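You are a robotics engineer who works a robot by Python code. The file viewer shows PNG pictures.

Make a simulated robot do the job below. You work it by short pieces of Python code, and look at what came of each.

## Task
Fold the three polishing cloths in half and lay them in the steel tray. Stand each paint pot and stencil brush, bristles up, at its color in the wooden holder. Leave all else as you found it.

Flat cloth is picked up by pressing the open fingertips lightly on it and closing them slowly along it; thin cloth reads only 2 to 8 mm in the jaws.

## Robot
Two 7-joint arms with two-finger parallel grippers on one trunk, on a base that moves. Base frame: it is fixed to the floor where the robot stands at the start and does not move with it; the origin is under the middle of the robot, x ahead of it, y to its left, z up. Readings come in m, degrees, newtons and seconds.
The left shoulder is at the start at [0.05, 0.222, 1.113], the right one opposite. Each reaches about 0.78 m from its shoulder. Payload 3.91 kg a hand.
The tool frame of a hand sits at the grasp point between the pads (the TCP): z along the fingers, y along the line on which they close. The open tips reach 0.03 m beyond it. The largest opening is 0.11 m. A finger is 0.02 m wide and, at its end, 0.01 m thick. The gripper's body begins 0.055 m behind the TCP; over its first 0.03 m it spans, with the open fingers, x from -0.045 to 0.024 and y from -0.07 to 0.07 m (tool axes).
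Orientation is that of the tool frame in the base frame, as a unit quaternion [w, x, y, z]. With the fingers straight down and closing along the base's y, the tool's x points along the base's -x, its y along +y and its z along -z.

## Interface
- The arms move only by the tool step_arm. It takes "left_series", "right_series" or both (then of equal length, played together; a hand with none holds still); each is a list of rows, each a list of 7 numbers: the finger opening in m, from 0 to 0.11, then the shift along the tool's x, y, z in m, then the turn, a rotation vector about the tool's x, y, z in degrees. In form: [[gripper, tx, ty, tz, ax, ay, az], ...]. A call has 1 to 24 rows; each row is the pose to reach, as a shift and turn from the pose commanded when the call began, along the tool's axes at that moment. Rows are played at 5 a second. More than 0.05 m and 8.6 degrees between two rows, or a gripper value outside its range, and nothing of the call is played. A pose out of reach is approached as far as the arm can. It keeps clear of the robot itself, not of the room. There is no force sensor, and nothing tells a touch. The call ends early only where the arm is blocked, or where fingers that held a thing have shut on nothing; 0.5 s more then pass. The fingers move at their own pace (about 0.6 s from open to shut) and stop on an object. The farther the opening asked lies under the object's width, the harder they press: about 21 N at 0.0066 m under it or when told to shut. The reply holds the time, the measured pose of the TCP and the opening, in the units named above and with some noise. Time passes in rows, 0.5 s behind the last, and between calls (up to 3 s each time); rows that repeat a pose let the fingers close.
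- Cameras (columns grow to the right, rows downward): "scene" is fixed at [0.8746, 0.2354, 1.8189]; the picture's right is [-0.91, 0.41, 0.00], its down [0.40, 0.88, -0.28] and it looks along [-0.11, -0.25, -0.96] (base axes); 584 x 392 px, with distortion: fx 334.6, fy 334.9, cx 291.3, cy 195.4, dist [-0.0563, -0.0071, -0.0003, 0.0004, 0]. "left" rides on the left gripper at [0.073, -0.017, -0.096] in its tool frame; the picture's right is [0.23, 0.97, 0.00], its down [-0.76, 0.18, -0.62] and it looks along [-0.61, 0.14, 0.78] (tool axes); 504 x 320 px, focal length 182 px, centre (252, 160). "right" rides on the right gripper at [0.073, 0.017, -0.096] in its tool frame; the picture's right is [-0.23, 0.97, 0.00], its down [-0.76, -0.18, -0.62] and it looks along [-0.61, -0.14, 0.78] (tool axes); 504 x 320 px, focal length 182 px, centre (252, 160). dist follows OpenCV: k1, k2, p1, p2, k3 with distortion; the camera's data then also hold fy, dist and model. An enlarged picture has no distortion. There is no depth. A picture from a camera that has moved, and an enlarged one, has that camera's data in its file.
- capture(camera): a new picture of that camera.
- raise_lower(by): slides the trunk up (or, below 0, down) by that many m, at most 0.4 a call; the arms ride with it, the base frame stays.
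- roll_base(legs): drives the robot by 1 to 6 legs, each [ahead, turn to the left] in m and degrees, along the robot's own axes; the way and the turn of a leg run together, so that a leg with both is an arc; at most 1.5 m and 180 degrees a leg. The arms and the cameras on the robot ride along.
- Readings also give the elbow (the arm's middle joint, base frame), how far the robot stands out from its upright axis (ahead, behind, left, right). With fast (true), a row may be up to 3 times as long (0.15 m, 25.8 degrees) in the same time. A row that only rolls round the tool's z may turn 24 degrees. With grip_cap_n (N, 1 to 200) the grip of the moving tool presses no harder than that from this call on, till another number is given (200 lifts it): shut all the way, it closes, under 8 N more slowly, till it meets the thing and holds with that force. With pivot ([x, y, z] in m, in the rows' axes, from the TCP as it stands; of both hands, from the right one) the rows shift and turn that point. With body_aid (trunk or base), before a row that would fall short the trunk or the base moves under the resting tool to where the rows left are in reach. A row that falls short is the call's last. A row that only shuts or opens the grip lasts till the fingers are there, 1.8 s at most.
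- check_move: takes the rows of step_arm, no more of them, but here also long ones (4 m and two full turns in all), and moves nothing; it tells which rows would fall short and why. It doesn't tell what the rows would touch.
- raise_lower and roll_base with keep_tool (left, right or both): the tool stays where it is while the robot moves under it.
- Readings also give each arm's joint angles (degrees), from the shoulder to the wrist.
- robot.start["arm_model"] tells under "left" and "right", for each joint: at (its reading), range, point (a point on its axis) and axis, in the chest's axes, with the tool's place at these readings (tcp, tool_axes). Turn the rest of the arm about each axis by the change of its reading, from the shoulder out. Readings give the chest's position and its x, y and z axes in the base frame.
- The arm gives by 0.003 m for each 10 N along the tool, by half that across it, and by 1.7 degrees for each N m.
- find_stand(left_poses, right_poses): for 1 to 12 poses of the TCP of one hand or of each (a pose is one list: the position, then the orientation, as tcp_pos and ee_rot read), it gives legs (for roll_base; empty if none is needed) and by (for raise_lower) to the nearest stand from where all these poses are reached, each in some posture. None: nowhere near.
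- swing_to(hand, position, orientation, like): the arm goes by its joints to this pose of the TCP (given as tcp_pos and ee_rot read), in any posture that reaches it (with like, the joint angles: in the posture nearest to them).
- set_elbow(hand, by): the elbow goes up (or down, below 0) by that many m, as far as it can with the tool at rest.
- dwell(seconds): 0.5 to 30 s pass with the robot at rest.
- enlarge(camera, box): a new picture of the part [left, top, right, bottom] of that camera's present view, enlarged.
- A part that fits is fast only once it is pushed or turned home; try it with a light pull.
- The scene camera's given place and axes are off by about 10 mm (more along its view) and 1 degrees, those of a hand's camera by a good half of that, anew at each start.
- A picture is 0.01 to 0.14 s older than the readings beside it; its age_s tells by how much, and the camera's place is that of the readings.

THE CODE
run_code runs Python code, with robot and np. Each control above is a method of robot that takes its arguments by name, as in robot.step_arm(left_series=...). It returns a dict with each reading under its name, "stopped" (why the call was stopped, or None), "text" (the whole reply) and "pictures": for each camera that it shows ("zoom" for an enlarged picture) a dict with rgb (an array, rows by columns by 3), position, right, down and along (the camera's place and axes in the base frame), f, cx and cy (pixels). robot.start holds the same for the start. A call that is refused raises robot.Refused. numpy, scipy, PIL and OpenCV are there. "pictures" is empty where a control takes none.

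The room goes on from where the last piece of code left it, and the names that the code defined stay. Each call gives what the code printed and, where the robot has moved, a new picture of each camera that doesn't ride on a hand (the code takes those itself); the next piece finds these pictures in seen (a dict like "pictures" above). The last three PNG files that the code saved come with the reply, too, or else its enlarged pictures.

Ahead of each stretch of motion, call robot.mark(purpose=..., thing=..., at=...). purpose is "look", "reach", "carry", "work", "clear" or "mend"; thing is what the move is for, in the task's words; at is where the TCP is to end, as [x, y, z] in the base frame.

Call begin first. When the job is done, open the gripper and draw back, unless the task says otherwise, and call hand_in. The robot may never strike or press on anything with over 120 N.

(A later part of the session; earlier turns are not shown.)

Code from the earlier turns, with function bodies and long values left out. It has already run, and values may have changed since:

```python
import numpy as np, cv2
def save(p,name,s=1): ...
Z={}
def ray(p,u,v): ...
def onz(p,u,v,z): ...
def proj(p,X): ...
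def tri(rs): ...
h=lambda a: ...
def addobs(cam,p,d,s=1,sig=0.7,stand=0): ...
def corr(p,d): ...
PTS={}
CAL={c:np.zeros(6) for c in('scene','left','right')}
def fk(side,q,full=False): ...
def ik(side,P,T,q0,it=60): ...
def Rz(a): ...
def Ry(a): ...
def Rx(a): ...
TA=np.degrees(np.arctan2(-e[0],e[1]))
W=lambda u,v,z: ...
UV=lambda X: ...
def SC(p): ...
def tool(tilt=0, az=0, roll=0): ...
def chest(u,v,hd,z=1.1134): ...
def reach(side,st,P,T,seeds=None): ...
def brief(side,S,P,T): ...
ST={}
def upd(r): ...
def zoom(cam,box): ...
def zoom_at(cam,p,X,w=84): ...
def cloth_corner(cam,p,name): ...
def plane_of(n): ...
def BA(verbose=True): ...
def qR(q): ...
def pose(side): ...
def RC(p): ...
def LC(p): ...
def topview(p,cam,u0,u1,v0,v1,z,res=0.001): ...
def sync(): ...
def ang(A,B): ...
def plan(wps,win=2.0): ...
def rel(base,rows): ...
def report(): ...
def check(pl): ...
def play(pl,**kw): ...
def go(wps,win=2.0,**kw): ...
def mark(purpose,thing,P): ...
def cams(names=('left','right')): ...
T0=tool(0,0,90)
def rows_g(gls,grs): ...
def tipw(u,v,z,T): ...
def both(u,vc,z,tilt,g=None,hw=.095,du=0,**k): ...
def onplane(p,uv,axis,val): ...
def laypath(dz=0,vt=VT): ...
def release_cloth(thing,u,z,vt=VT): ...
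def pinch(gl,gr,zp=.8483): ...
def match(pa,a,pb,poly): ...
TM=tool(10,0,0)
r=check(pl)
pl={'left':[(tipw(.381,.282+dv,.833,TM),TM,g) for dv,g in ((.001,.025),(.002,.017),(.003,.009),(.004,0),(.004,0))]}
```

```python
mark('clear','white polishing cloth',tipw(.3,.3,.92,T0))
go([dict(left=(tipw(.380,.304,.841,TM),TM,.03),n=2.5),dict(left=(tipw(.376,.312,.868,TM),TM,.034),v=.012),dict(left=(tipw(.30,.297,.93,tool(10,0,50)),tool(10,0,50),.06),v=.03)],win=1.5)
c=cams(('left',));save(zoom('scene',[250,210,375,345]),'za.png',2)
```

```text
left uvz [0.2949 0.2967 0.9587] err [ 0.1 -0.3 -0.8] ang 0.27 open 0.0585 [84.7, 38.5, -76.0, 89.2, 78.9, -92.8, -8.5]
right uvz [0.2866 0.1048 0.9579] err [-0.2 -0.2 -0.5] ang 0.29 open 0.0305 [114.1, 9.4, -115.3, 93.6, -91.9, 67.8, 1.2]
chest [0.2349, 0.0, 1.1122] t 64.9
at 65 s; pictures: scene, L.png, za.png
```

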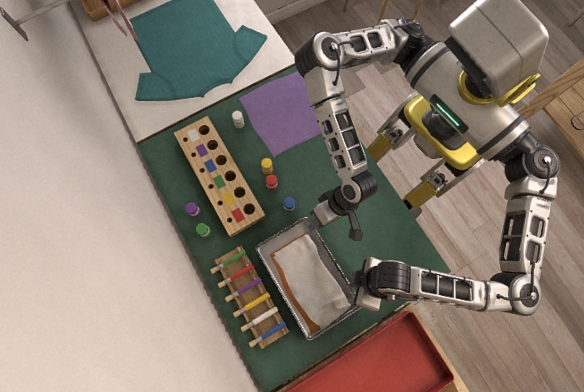

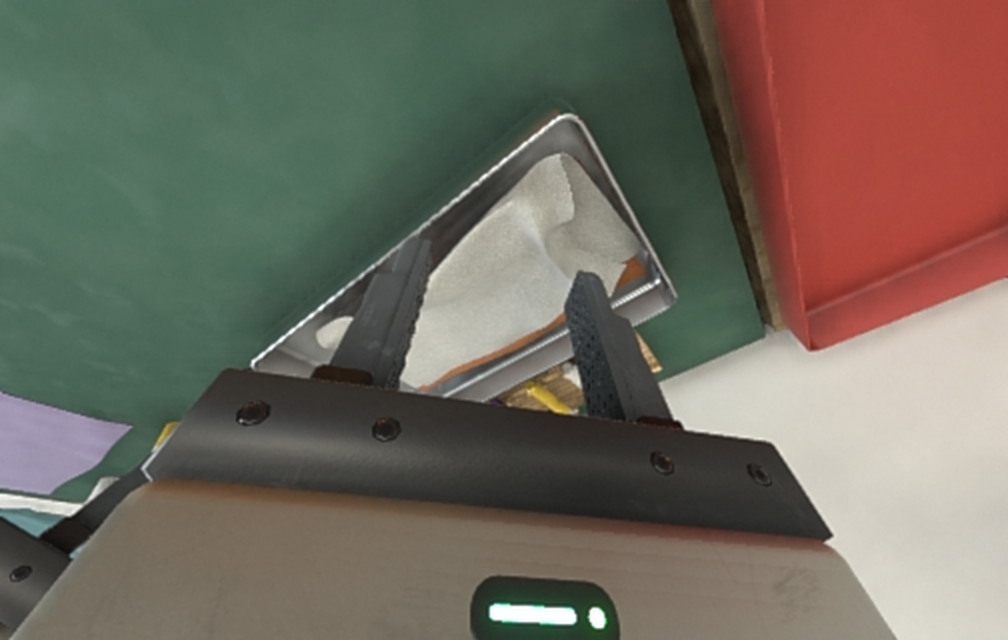

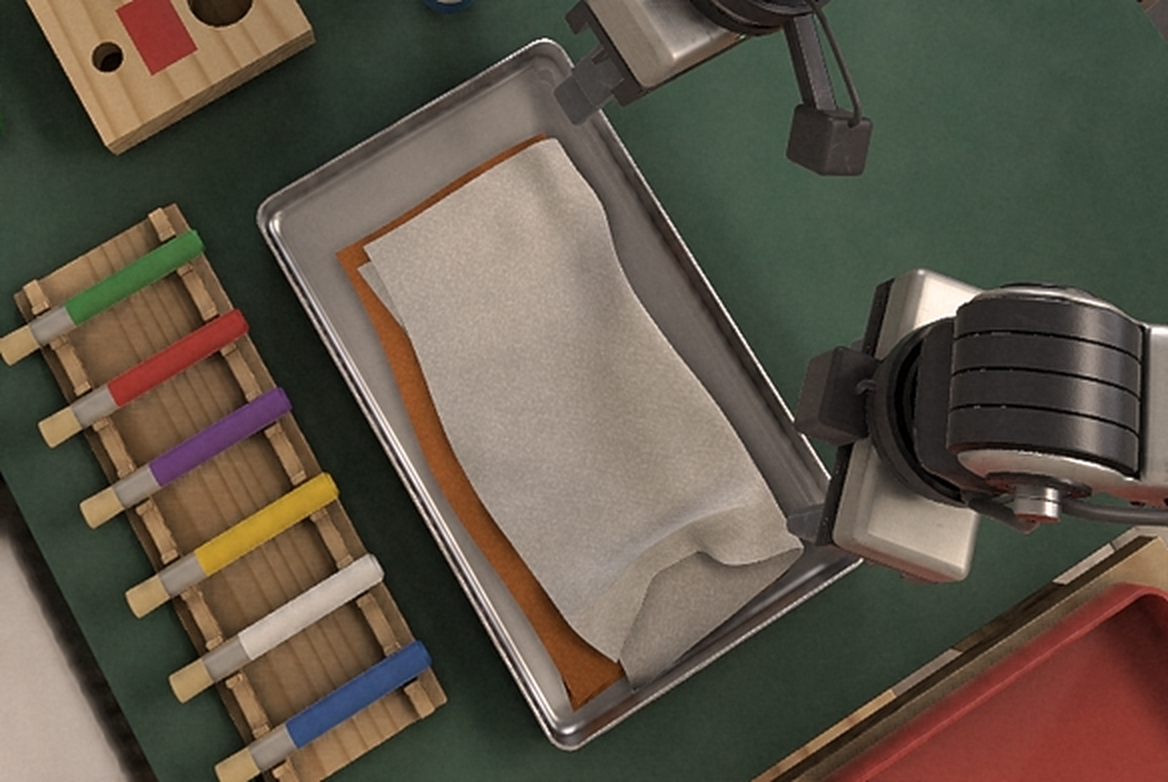

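```python
Z['n1']=zoom('left',[240,68,335,145]);save(Z['n1'],'za.png',2)
Z['n2']=zoom('scene',[280,275,365,340]);save(Z['n2'],'zb.png',2)
```

```text
at 65 s; pictures: za.png, zb.png
```

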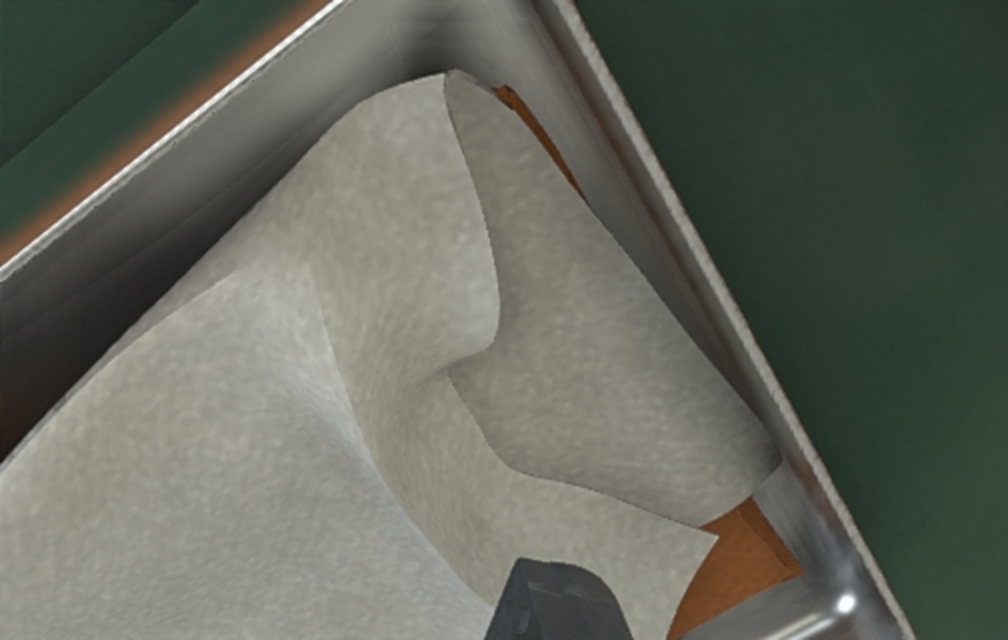

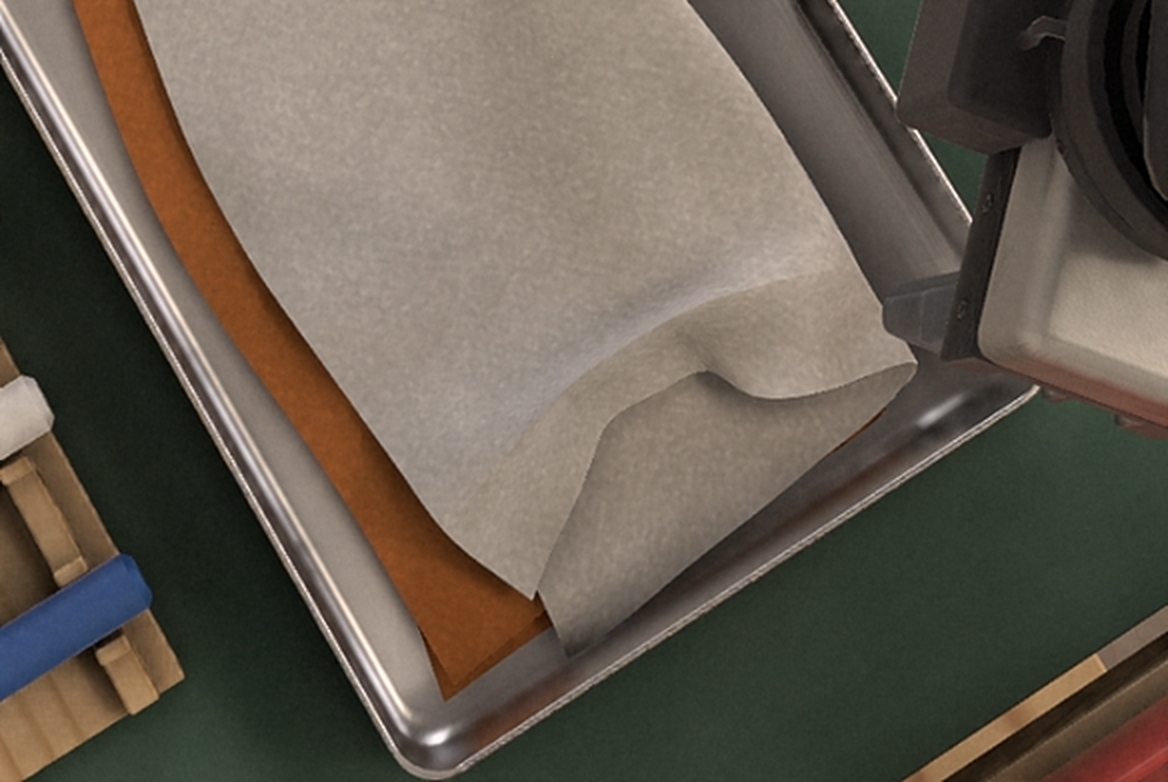

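```python
A,B=LC(Z['n1']),SC(Z['n2'])
for nm,a,b in (('topcorner',(718,536),(534,602)),('botcorner',(781,462),(571,658)),('fold',(447,72),(917,364)),('A',(510,466),(608,420)),('B',(448,376),(705,371)),('orange',(803,573),(445,701))):
    X,e=tri([ray(A,*h(a)),ray(B,*h(b))]);print(nm,UV(X),np.round(e,4))
for a in ((494,340),(495,270),(470,170)): print('edge2',match(A,a,B,[(710,373),(740,392),(775,400),(830,392),(912,363)]))
for a in ((600,490),(660,512)): print('edge',match(A,a,B,[(608,420),(585,480),(555,550),(534,602)]))
for a in ((312,270),(335,360),(365,445),(410,525),(460,580)): print('crest',match(A,a,B,[(820,268),(740,292),(670,322),(600,365),(545,410),(500,460),(440,525)]))
for a in ((620,245),(700,355)): print('bot',match(A,a,B,[(880,412),(800,475),(700,560),(571,658)]))
```

```text
topcorner [0.4261 0.3363 0.8341] [0.0007 0.0007]
botcorner [0.425  0.3522 0.8267] [0.0008 0.0008]
fold [0.319  0.339  0.8343] [0.0002 0.0002]
A [0.3891 0.3123 0.8293] [0.0001 0.0001]
B [0.3633 0.3141 0.8328] [0.0005 0.0005]
orange [0.4555 0.3453 0.8256] [0.0005 0.0005]
edge2 (np.float64(1.5701902177779735e-05), array([0.3579, 0.3236, 0.839 ]), array([748.75, 394.  ]))
edge2 (np.float64(8.882472869504167e-06), array([0.3519, 0.3291, 0.8319]), array([777.75, 399.6 ]))
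edge2 (np.float64(1.4268349437138995e-05), array([0.3461, 0.333 , 0.8122]), array([794.25, 397.2 ]))
edge (np.float64(4.053019862570453e-05), array([0.4041, 0.3227, 0.8305]), array([579., 494.]))
edge (np.float64(0.00014980902189640772), array([0.4143, 0.3292, 0.8327]), array([558., 543.]))
crest (np.float64(1.847197872743004e-05), array([0.3286, 0.3081, 0.8396]), array([816. , 269.2]))
crest (np.float64(2.5892453779737936e-05), array([0.3336, 0.3057, 0.8558]), array([804. , 272.8]))
crest (np.float64(1.0475964711413685e-05), array([0.3465, 0.3019, 0.8595]), array([752. , 288.4]))
crest (np.float64(3.303286357120173e-06), array([0.3659, 0.2987, 0.8572]), array([673.5, 320.5]))
crest (np.float64(2.9801318728076936e-05), array([0.3839, 0.2984, 0.8545]), array([607. , 360.7]))
bot (np.float64(1.7766517091563076e-05), array([0.3613, 0.3466, 0.8317]), array([785.  , 487.75]))
bot (np.float64(4.5264446050895905e-05), array([0.3847, 0.3486, 0.8368]), array([710. , 551.5]))
at 65 s; pictures: none, as the robot has not moved
```

```python
TM=tool(3,0,0)
def sp(vi,vo,z,u=.378): return (tipw(u,(vi+vo)/2,z,TM),TM,vo-vi)
pl=plan([dict(left=sp(.266,.312,.875,.37)),dict(left=sp(.268,.311,.843),v=.014),dict(left=sp(.268,.301,.8305),v=.005,g=.004)],win=1.5)
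r=check(pl)
if 'every row' in r['text']:
    mark('mend','white polishing cloth',pl['left'][-1][0])
    play(pl);c=cams(('left',));save(zoom('left',[190,80,330,190]),'za.png',2)
```

```text
13 rows: every row is in reach
left uvz [0.3767 0.2846 0.859 ] err [ 0.2  0.1 -1.5] ang 0.07 open 0.0316 [78.7, 16.7, -78.0, 47.5, 75.2, -86.3, 22.4]
right uvz [0.2866 0.1047 0.958 ] err [-0.2 -0.3 -0.4] ang 0.29 open 0.0305 [114.2, 9.4, -115.2, 93.5, -91.7, 67.9, 1.1]
chest [0.2349, -0.0001, 1.111] t 67.8
at 68 s; pictures: scene, L.png, za.png
```

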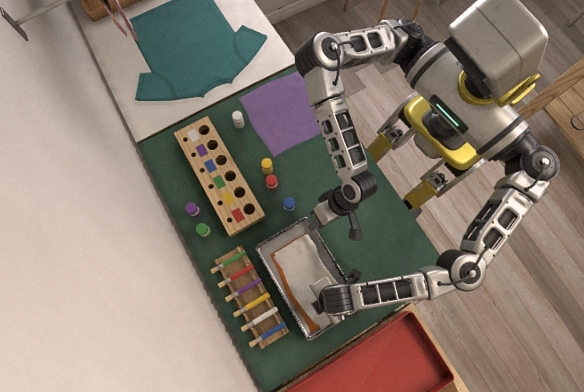

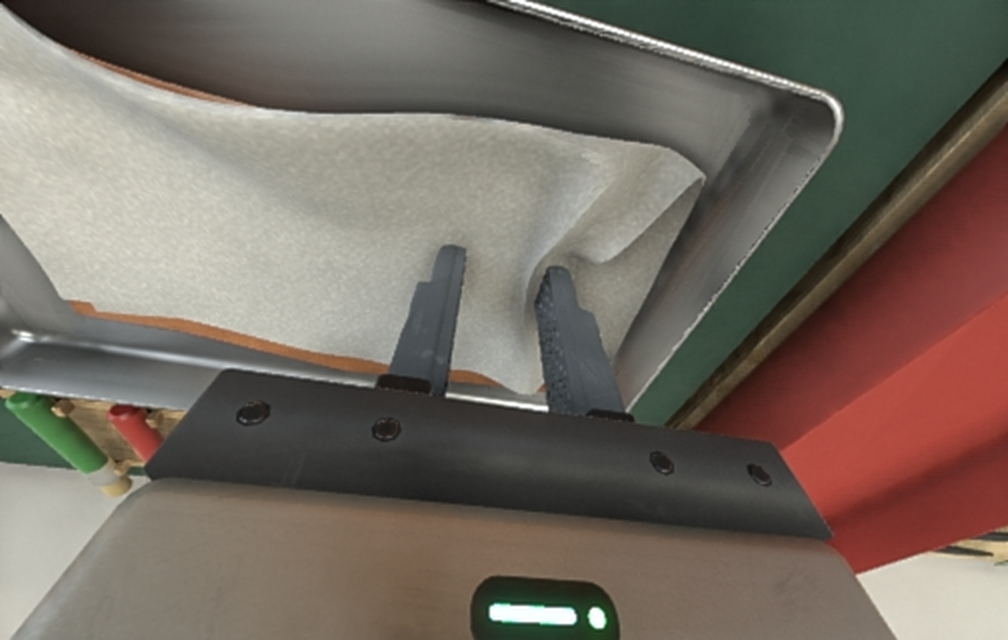

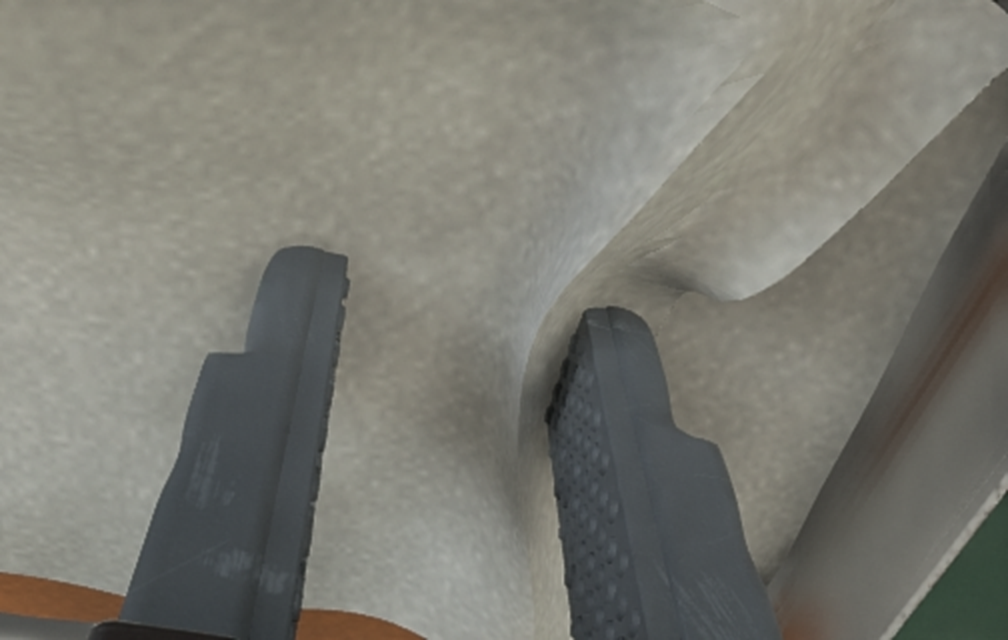

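```python
go([dict(left=sp(.268,.301,.8283),n=1)],win=0.01)
pl={'left':[sp(.268,vo,.8283) for vo in np.arange(.306,.3365,.005)]}
play(pl);c=cams(('left',));save(zoom('left',[190,80,330,190]),'za.png',2)
```

```text
left uvz [0.3767 0.2846 0.8583] err [0.2 0.1 0. ] ang 0.07 open 0.0316 [78.6, 16.6, -78.0, 47.4, 75.1, -86.1, 22.3]
right uvz [0.2864 0.1047 0.9581] err [-0.4 -0.3 -0.3] ang 0.29 open 0.0305 [114.2, 9.4, -115.2, 93.5, -91.7, 67.9, 1.1]
chest [0.2347, -0.0001, 1.111] t 68.5
left uvz [0.3764 0.3008 0.8586] err [-0.  -1.2  0.3] ang 0.17 open 0.0677 [78.5, 18.3, -77.5, 47.3, 75.1, -86.1, 20.4]
right uvz [0.2863 0.1044 0.9581] err [-0.5 -0.6 -0.3] ang 0.29 open 0.0305 [114.2, 9.4, -115.2, 93.5, -91.7, 67.9, 1.1]
chest [0.2346, -0.0004, 1.111] t 70.3
at 70 s; pictures: scene, L.png, za.png
```

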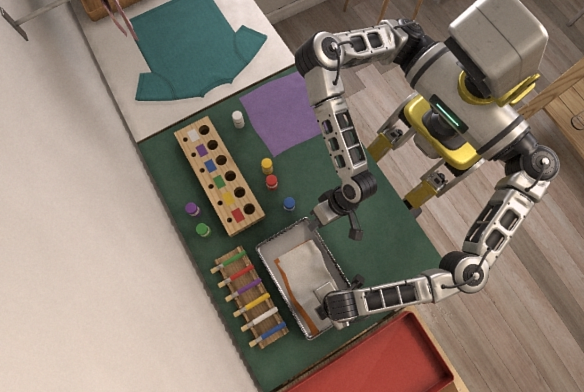

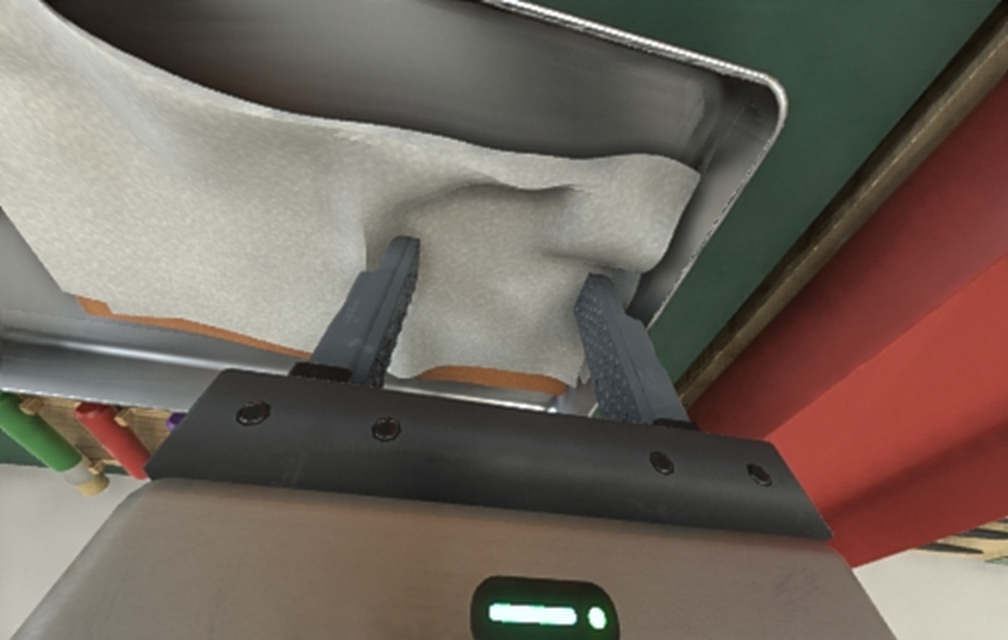

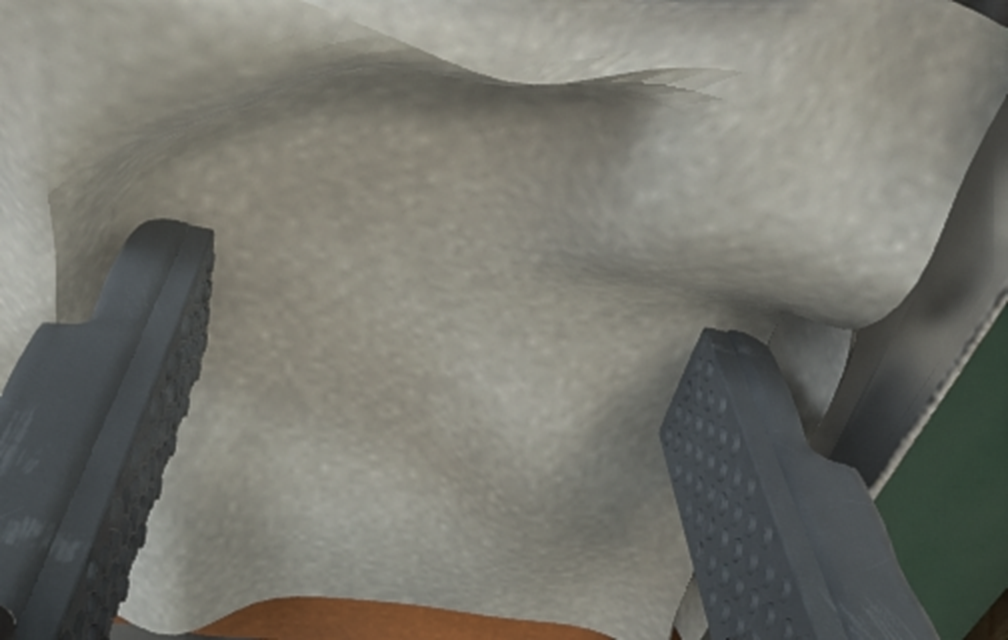

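```python
mark('clear','white polishing cloth',tipw(.22,.25,.93,tool(0,0,75)))
go([dict(left=sp(.268,.336,.87),v=.014),dict(left=(tipw(.24,.27,.93,tool(0,0,65)),tool(0,0,65),.064),v=.035)],win=1.5)
c=cams(('left',));save(zoom('scene',[250,210,375,345]),'za.png',2)
```

```text
left uvz [0.24   0.2701 0.9588] err [ 0.   0.1 -1.2] ang 0.13 open 0.0655 [83.6, 37.7, -74.4, 95.6, 85.9, -102.1, -15.7]
right uvz [0.2867 0.1048 0.9577] err [-0.1 -0.2 -0.7] ang 0.29 open 0.0305 [114.1, 9.4, -115.3, 93.5, -91.9, 67.8, 1.2]
chest [0.2349, 0.0, 1.1121] t 73.3
at 73 s; pictures: scene, L.png, za.png
```

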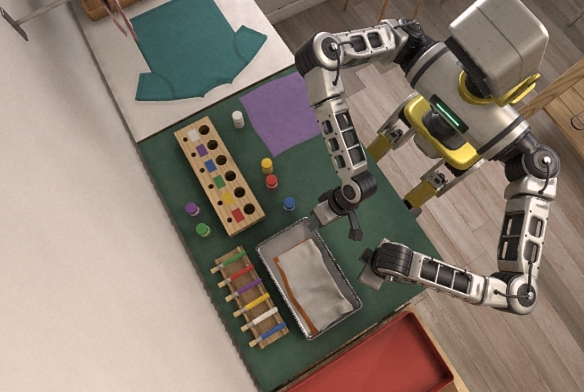

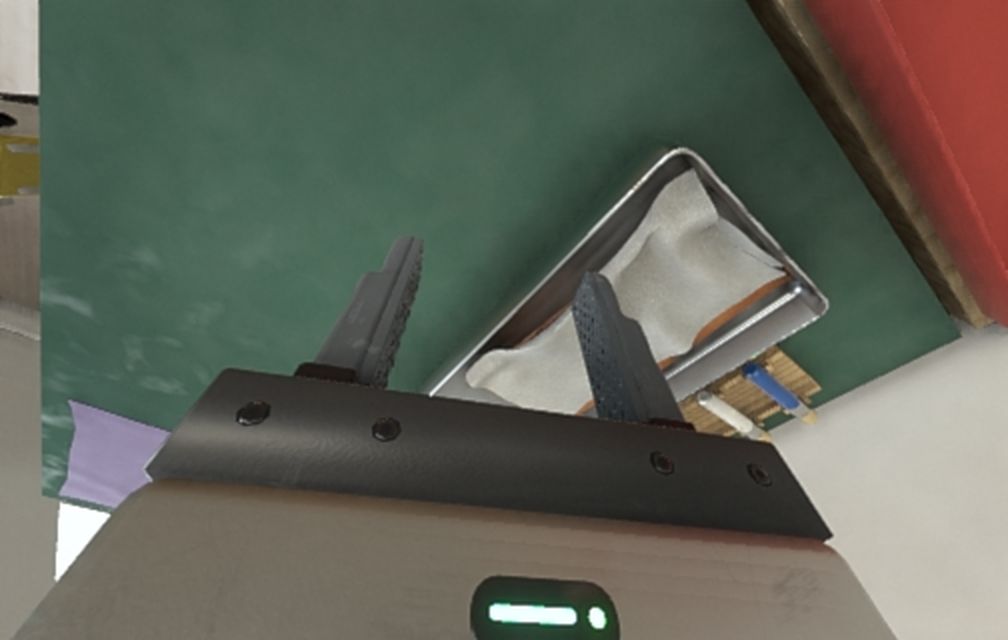

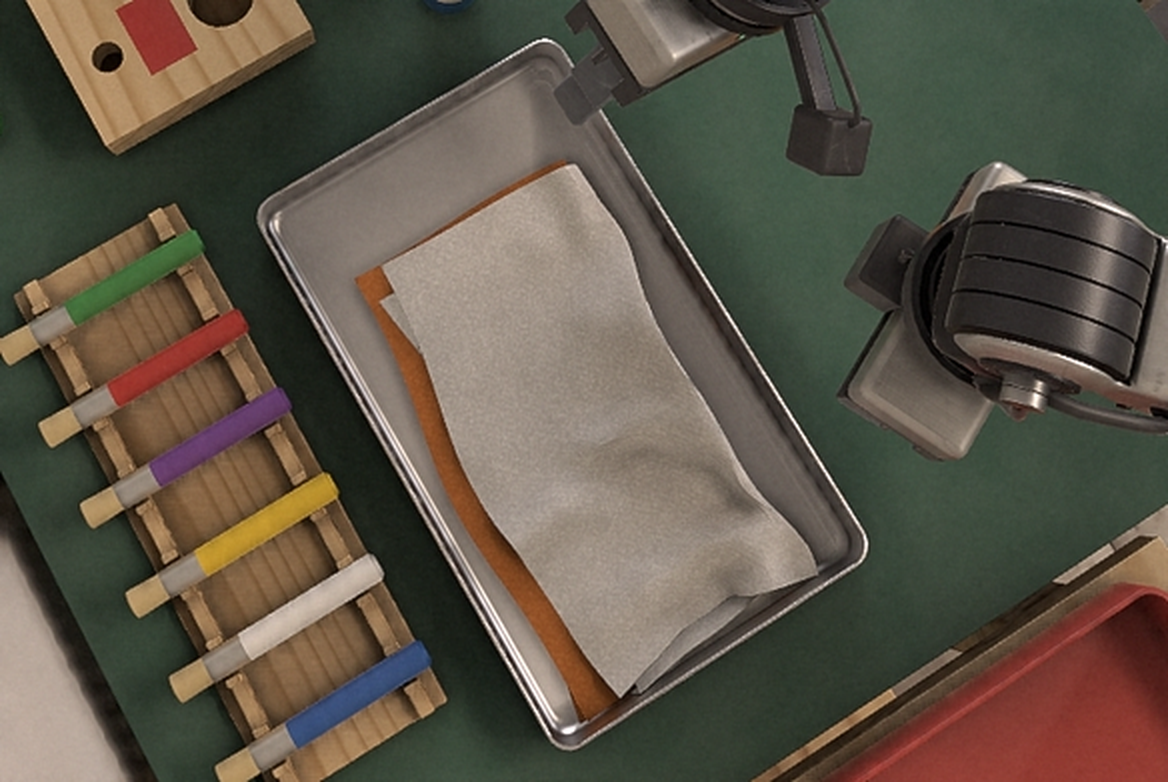

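```python
Z['o1']=zoom('left',[295,65,425,195]);save(Z['o1'],'za.png',2)
Z['o2']=zoom('scene',[280,275,365,340]);save(Z['o2'],'zb.png',2)
c=cams(('right',))
zz=zoom('scene',[250,210,375,345])
print([UV(onz(SC(zz),*h(a),.83))[:2] for a in ((355,278),(565,162),(583,720),(382,262),(378,301),(575,165),(620,698),(637,692),(818,576))])
```

```text
[array([0.4426, 0.1117]), array([0.3189, 0.1162]), array([0.4537, 0.3501]), array([0.4267, 0.1118]), array([0.4384, 0.1277]), array([0.3152, 0.1202]), array([0.4331, 0.351 ]), array([0.4246, 0.3529]), array([0.3195, 0.354 ])]
at 73 s; pictures: za.png, zb.png, R.png
```

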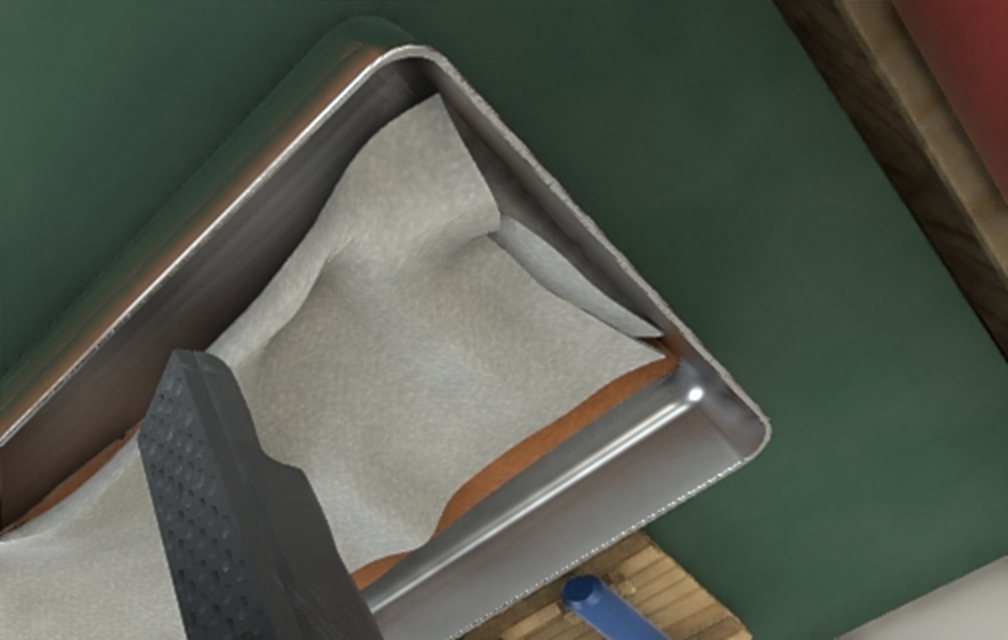

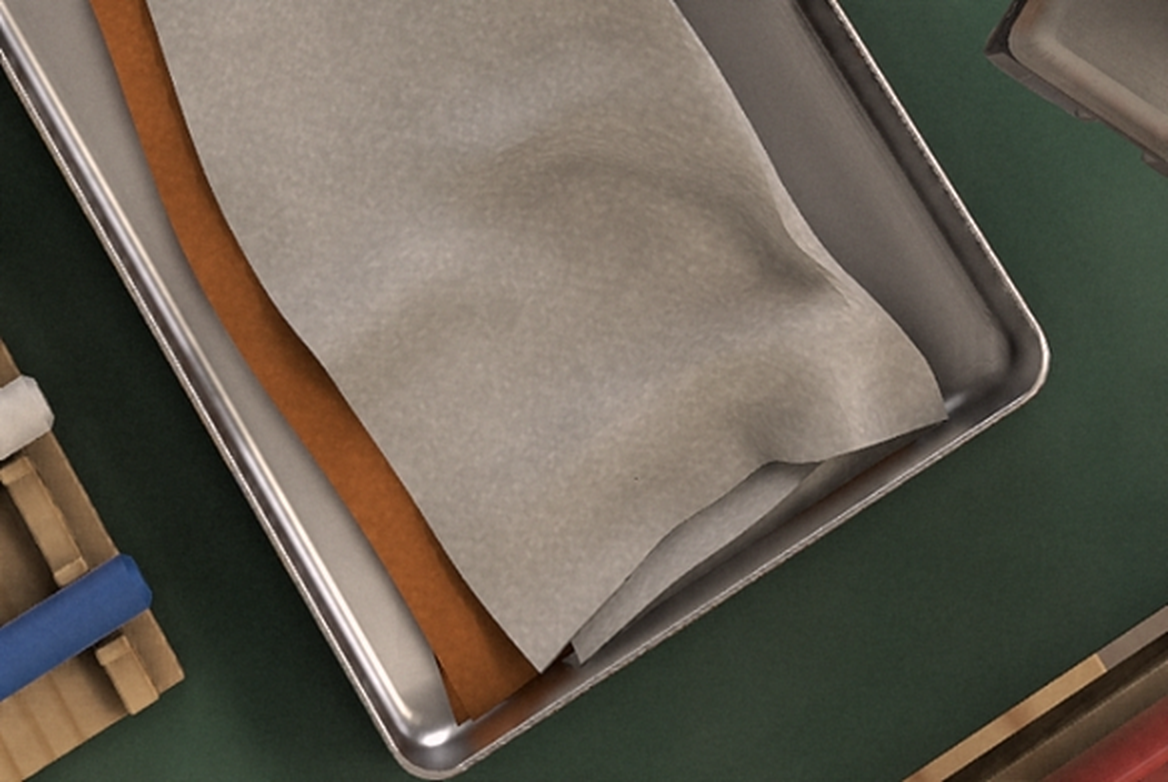

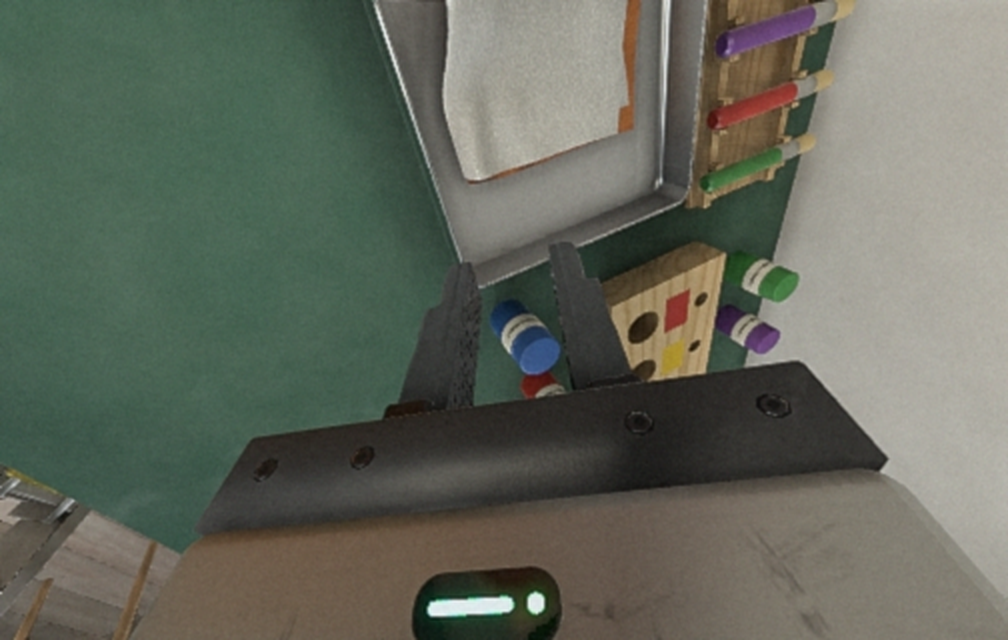

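```python
TM=tool(20,0,90)
pl=plan([dict(right=(tipw(.392,.145,.875,TM),TM,.03),v=.03),dict(right=(tipw(.399,.145,.8355,TM),TM,.03),v=.012)],win=1.5)
r=check(pl)
if 'every row' in r['text']:
    mark('mend','white polishing cloth',pl['right'][-1][0])
    play(pl);c=cams(('right',))
```

```text
9 rows: every row is in reach
left uvz [0.2398 0.2698 0.9592] err [-0.2 -0.2 -0.8] ang 0.13 open 0.0655 [83.6, 37.6, -74.4, 95.4, 85.9, -102.1, -15.7]
right uvz [0.3886 0.1454 0.865 ] err [-0.1  0.4  1.3] ang 0.12 open 0.0302 [93.2, -6.1, -115.7, 48.1, -88.4, 63.6, -25.1]
chest [0.2343, -0.0002, 1.1123] t 75.3
at 75 s; pictures: scene, R.png
```

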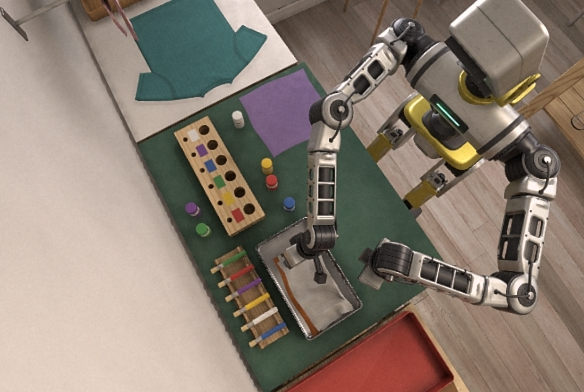

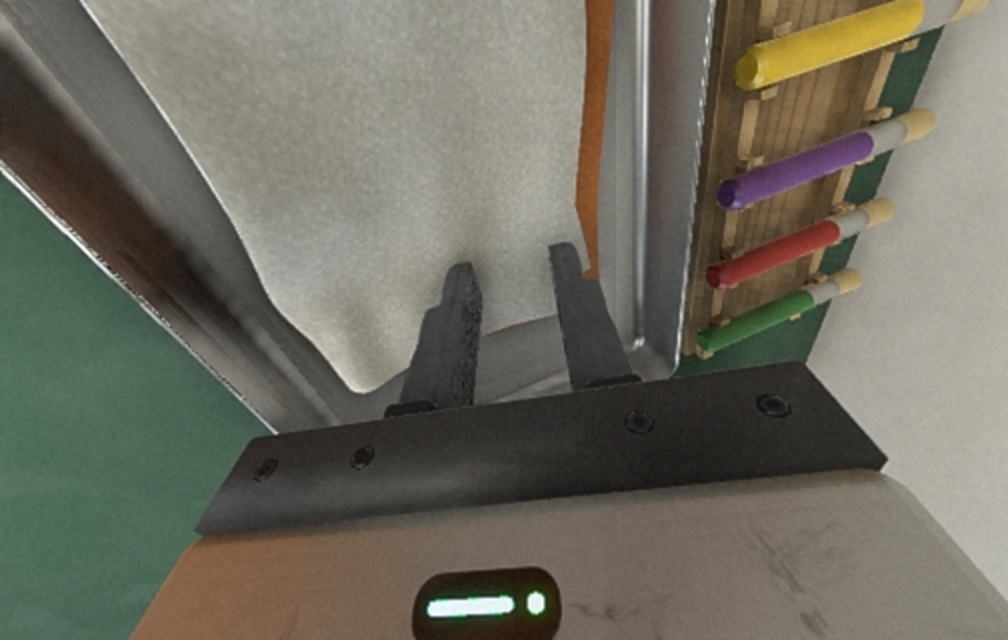

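```python
go([dict(right=(tipw(.399,.115,.8362,TM),TM,.03),v=.006)],win=1)
T1=tool(5,0,90)
mark('clear','white polishing cloth',tipw(.25,.05,.93,T1))
go([dict(right=(tipw(.396,.115,.875,TM),TM,.03),v=.015),dict(right=(tipw(.35,.105,.925,TM),TM,.04),v=.03),dict(right=(tipw(.23,.05,.93,T1),T1,.064),v=.035)],win=1.5)
c=cams(('left',));zz=zoom('scene',[250,210,375,345]);save(zz,'za.png',2);save(zoom('left',[280,65,425,215]),'zb.png',2)
```

```text
left uvz [0.24   0.27   0.9589] err [-0.   0.  -1.1] ang 0.07 open 0.0655 [83.6, 37.6, -74.4, 95.4, 85.9, -102.1, -15.7]
right uvz [0.3881 0.1159 0.8651] err [-0.6  0.9  0.7] ang 0.20 open 0.0301 [95.2, 0.2, -116.5, 56.9, -89.8, 62.1, -22.6]
chest [0.2345, -0.0, 1.1121] t 77.0
left uvz [0.2403 0.2701 0.9587] err [ 0.3  0.1 -1.3] ang 0.13 open 0.0655 [85.2, 37.9, -76.4, 95.4, 87.1, -101.0, -15.6]
right uvz [0.2274 0.0501 0.9599] err [-0.   0.1  0. ] ang 0.17 open 0.0652 [113.8, 21.3, -111.2, 101.7, -75.1, 73.7, -7.7]
chest [0.235, 0.0, 1.1115] t 79.6
at 80 s; pictures: scene, L.png, za.png, zb.png
```

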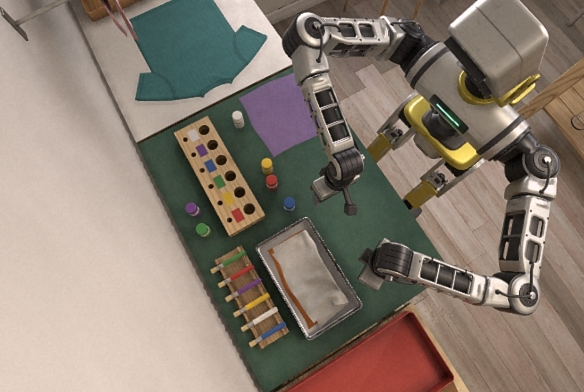

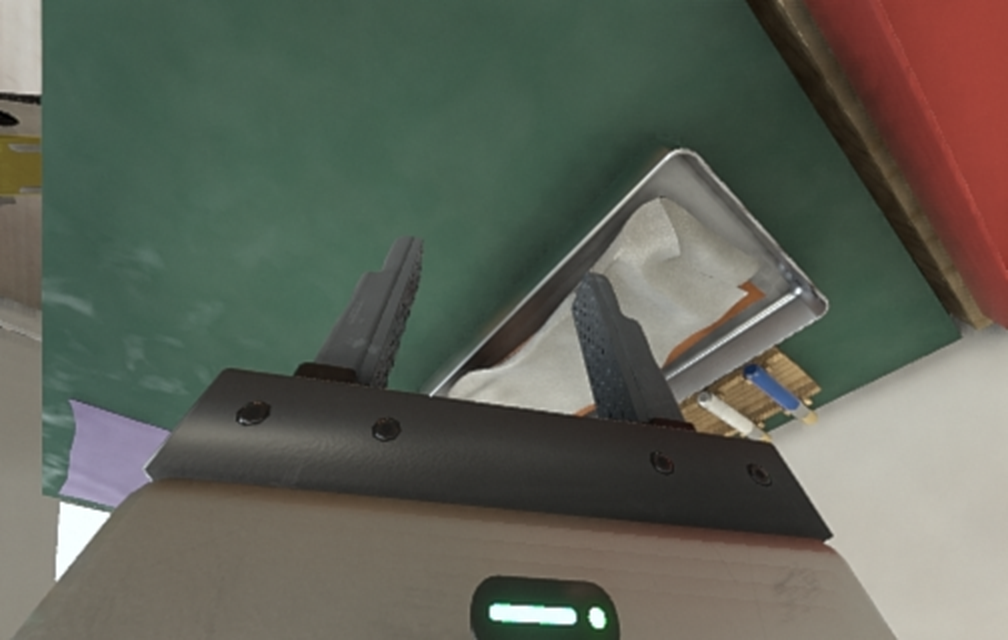

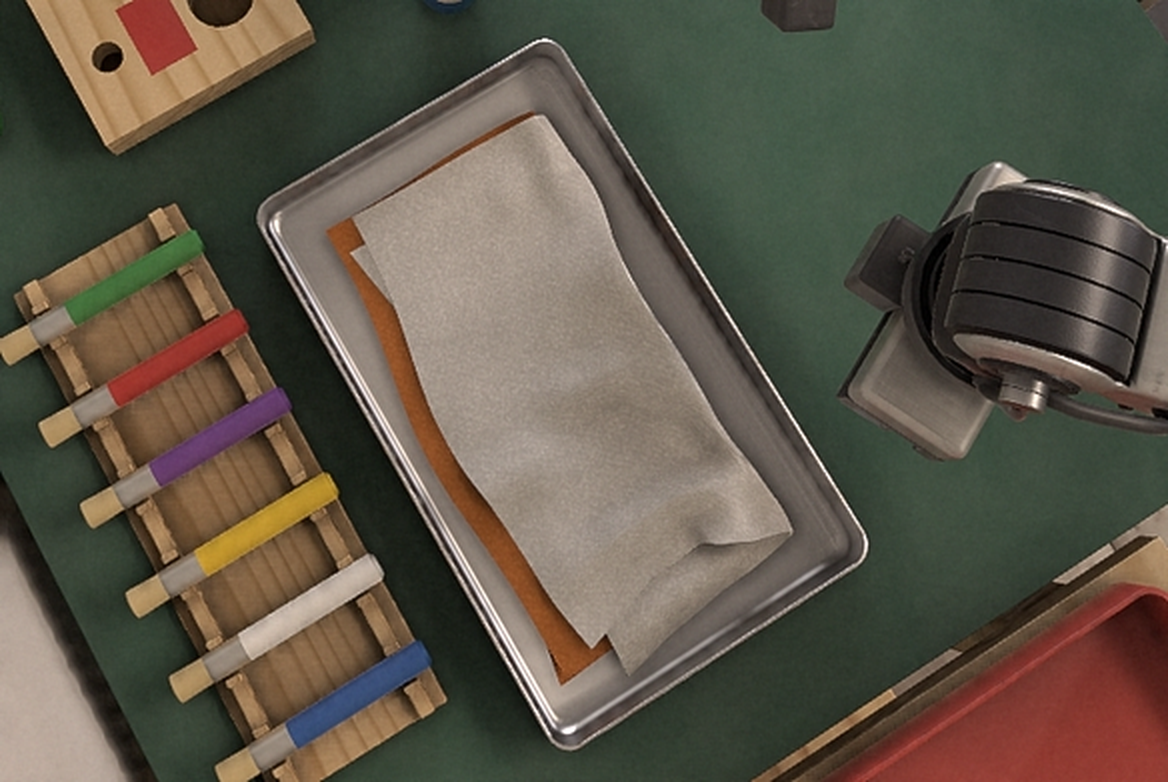

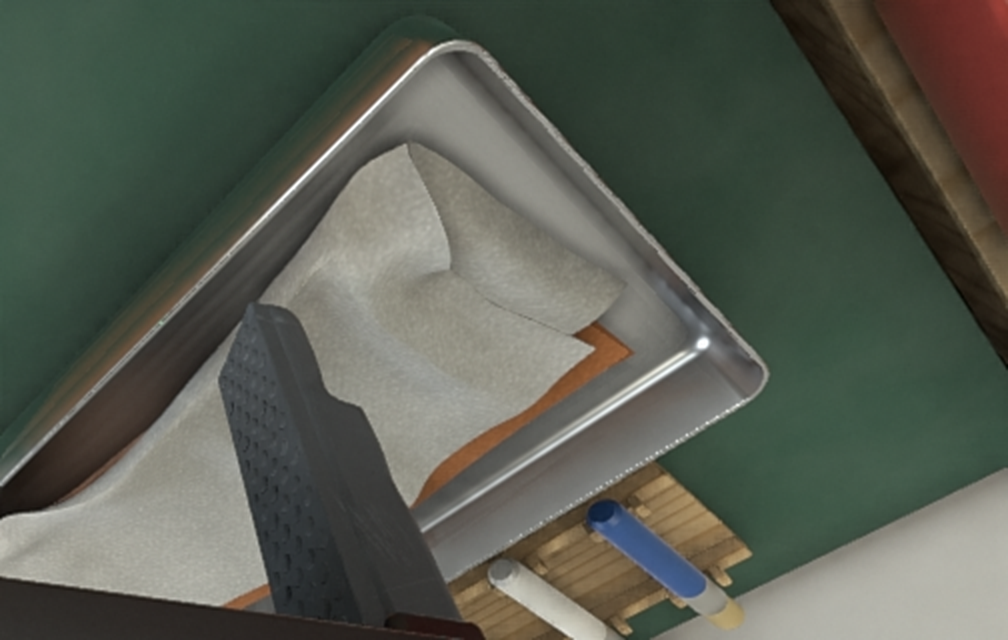

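```python
print([UV(onz(SC(zz),*h(a),.83))[:2] for a in ((352,216),(349,253),(591,648),(628,676))])
b=UV(ST['chest position']);print(b)
vcp=-.2905
for hd in (-10,-14,-18,-22,-26):
    S=chest(b[0],b[1],hd)
    print(hd,[brief(s,S,W(.152,vcp+d,z),T0) for z in (.85,1.0) for s,d in (('left',.095),('right',-.095))])
```

```text
[array([0.4281, 0.0836]), array([0.4389, 0.0992]), array([0.4331, 0.3245]), array([0.4244, 0.3446])]
[-0.2022  0.0461  1.1115]
-10 ['l[j2=-20 j4=59 j6=-86 j7=-1]', 'r[j2=68 j4=100 j6=73 j7=-68]', 'l[j2=-20 j4=59 j6=-96 j7=-0]', 'r[j2=69 j4=100 j6=95 j7=-69]']
-14 ['l[j2=-14 j4=65 j6=-86 j7=3]', 'r[j2=61 j4=97 j6=73 j7=-69]', 'l[j2=-15 j4=64 j6=-99 j7=4]', 'r[j2=62 j4=96 j6=93 j7=-71]']
-18 ['l[j2=-9 j4=70 j6=-86 j7=7]', 'r[j2=54 j4=93 j6=73 j7=-71]', 'l[j2=-9 j4=70 j6=-100 j7=7]', 'r[j2=55 j4=92 j6=92 j7=-72]']
-22 ['l[j2=-3 j4=75 j6=-86 j7=10]', 'r[j2=47 j4=88 j6=73 j7=-72]', 'l[j2=-4 j4=75 j6=-100 j7=11]', 'r[j2=48 j4=88 j6=91 j7=-74]']
-26 ['l[j2=2 j4=80 j6=-87 j7=14]', 'r[j2=41 j4=84 j6=73 j7=-74]', 'l[j2=2 j4=79 j6=-100 j7=14]', 'r[j2=41 j4=83 j6=90 j7=-76]']
at 80 s; pictures: none, as the robot has not moved
```

```python
mark('reach','purple polishing cloth',W(.154,vcp+.095,.85))
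r=upd(robot.roll_base(legs=[[0,-24]]));print(r['text'])
sync()
hd=np.degrees(np.arctan2(ST['chest axes'][0][1],ST['chest axes'][0][0]))-TA;print('heading',hd)
pl=plan([both(.165,vcp+.03,.90,0,.064,du=.002),both(.152,vcp,.875,0,.064,du=.0022,v=.03),both(.152,vcp,.835,0,.064,du=.0022,v=.02)],win=2)
r=check(pl)
```

```text
time: 81.5
left_tcp_pos: [0.7236, 0.0849, 0.9588]
left_ee_rot: [0.0, 0.658, 0.753, 0.0]
left_opening: 0.0655
left_joint angles: [85.1, 38.0, -76.4, 95.4, 87.1, -100.9, -16.1]
left_elbow: [0.591, 0.336, 1.095]
right_tcp_pos: [0.6469, -0.1222, 0.9595]
right_ee_rot: [0.034, 0.803, 0.595, 0.026]
right_opening: 0.0652
right_joint angles: [113.7, 21.3, -111.2, 101.7, -75.2, 73.7, -7.7]
right_elbow: [0.492, -0.36, 1.219]
trunk travel left (down, up): [-0.353, 0.129]
robot x, y, heading: [0.2324, -0.0002, -9.7]
stands out: [0.53, 0.29, 0.46, 0.38]
chest position: [0.2349, -0.0001, 1.1115]
chest axes: [[0.9863, -0.1651, 0.0], [0.1651, 0.9863, 0.0002], [0.0, -0.0002, 1.0]]
heading -16.277769303863707
13 rows: every row is in reach
at 81 s; pictures: scene
```

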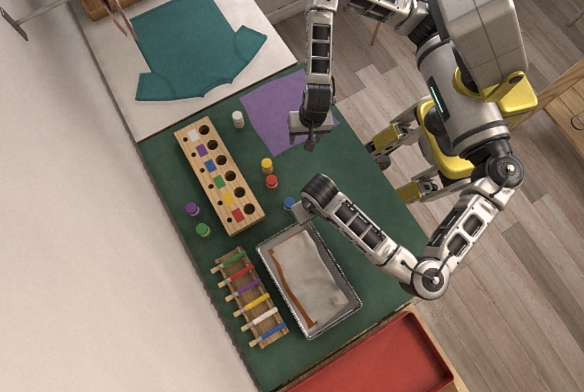

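```python
pl=plan([both(.165,vcp+.03,.90,0,.052,du=.002),both(.152,vcp,.875,0,.049,du=.0027,v=.03),both(.152,vcp,.833,0,.049,du=.0027,v=.02)],win=2)
play(pl);c=cams()
for cam,names in (('left',['pf+']),('right',['pn-','pf-'])):
    for n in names:
        try: z,res,uv=cloth_corner(cam,c[cam],n);print(cam,n,UV(onz(corr(z,CAL[cam]),*res,.8205)),UV(PTS[n]))
        except Exception as e: print(n,e)
```

```text
left uvz [ 0.1546 -0.1953  0.863 ] err [-0.1  0.2  0. ] ang 0.17 open 0.0494 [78.3, -10.8, -86.9, 67.9, 77.3, -90.5, 4.6]
right uvz [ 0.1491 -0.3859  0.8629] err [-0.2 -0.4 -0.1] ang 0.21 open 0.0492 [104.3, 56.4, -120.8, 95.6, -83.7, 70.5, -70.2]
chest [0.2349, 0.0, 1.1119] t 84.4
left pf+ [ 0.2771 -0.1647  0.8205] [ 0.278  -0.1646  0.8205]
right pn- [ 0.0193 -0.407   0.8205] [ 0.0207 -0.4061  0.8206]
right pf- [ 0.2719 -0.4146  0.8205] [ 0.2731 -0.4142  0.8204]
at 84 s; pictures: scene, L.png, R.png
```

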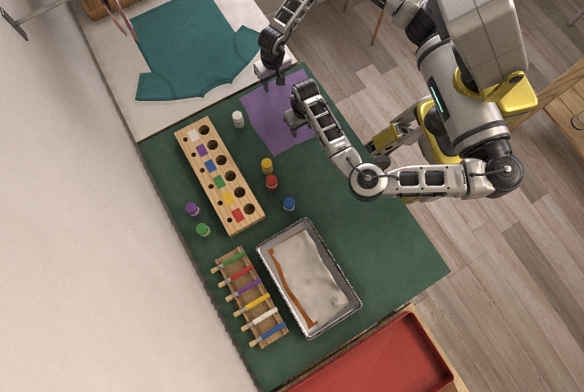

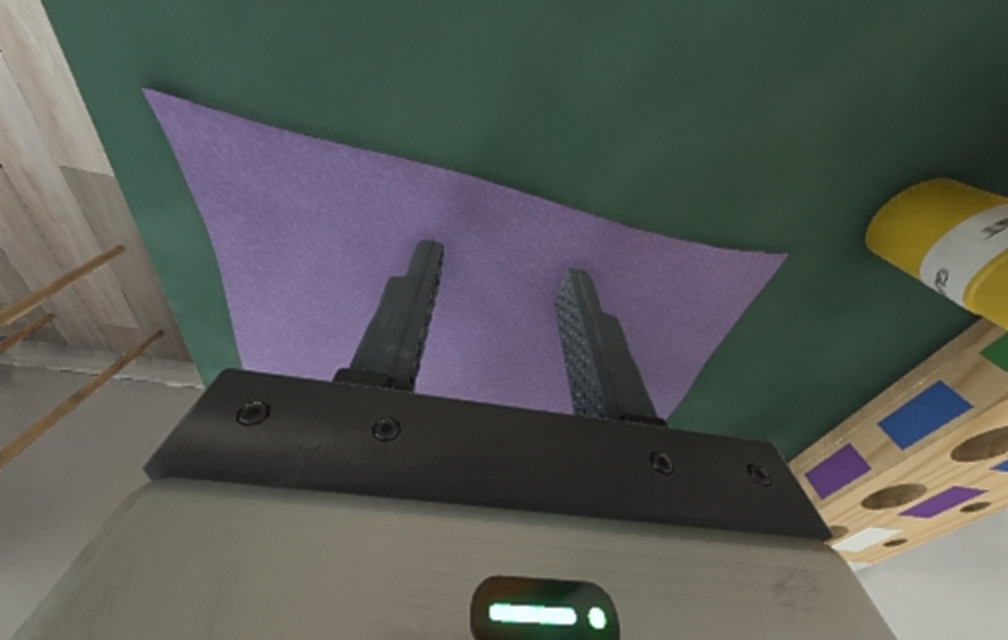

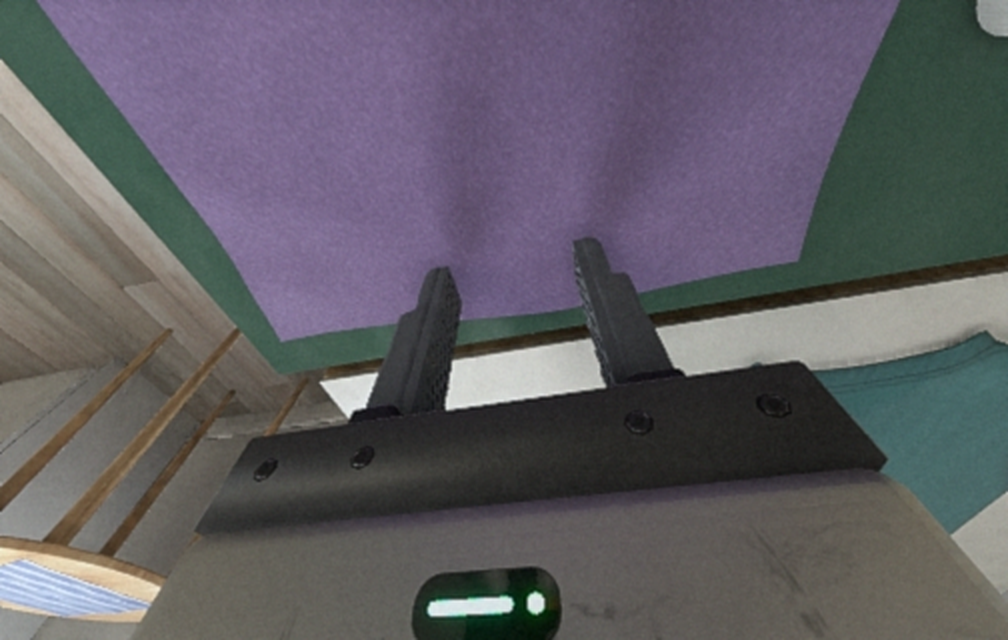

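```python
gl,gr=(.154,vcp+.095),(.1487,vcp-.095);ZP=.8486
mark('work','purple polishing cloth',W(*gl,ZP))
go([dict(left=(W(*gl,ZP),T0,None),right=(W(*gr,ZP),T0,None),v=.007)],win=1)
play(rows_g([.049]*5,[.045,.041,.037,.033,.029]))
c=cams()
```

```text
left uvz [ 0.1543 -0.1952  0.8515] err [0.3 0.3 2.9] ang 0.12 open 0.0494 [77.1, -11.0, -87.7, 67.1, 76.3, -89.4, 4.3]
right uvz [ 0.1492 -0.3857  0.8517] err [ 0.5 -0.2  3.1] ang 0.29 open 0.0492 [102.7, 55.9, -121.0, 95.0, -84.5, 69.0, -70.0]
chest [0.2343, 0.0007, 1.1122] t 85.3
left uvz [ 0.1543 -0.1952  0.8515] err [0.3 0.3 2.9] ang 0.17 open 0.0494 [77.1, -11.1, -87.7, 67.0, 76.4, -89.5, 4.2]
right uvz [ 0.1482 -0.3854  0.8516] err [-0.5  0.1  3. ] ang 0.26 open 0.0283 [102.7, 56.0, -121.0, 95.2, -84.6, 69.1, -69.9]
chest [0.2342, 0.0007, 1.1119] t 87.5
at 88 s; pictures: scene, L.png, R.png
```

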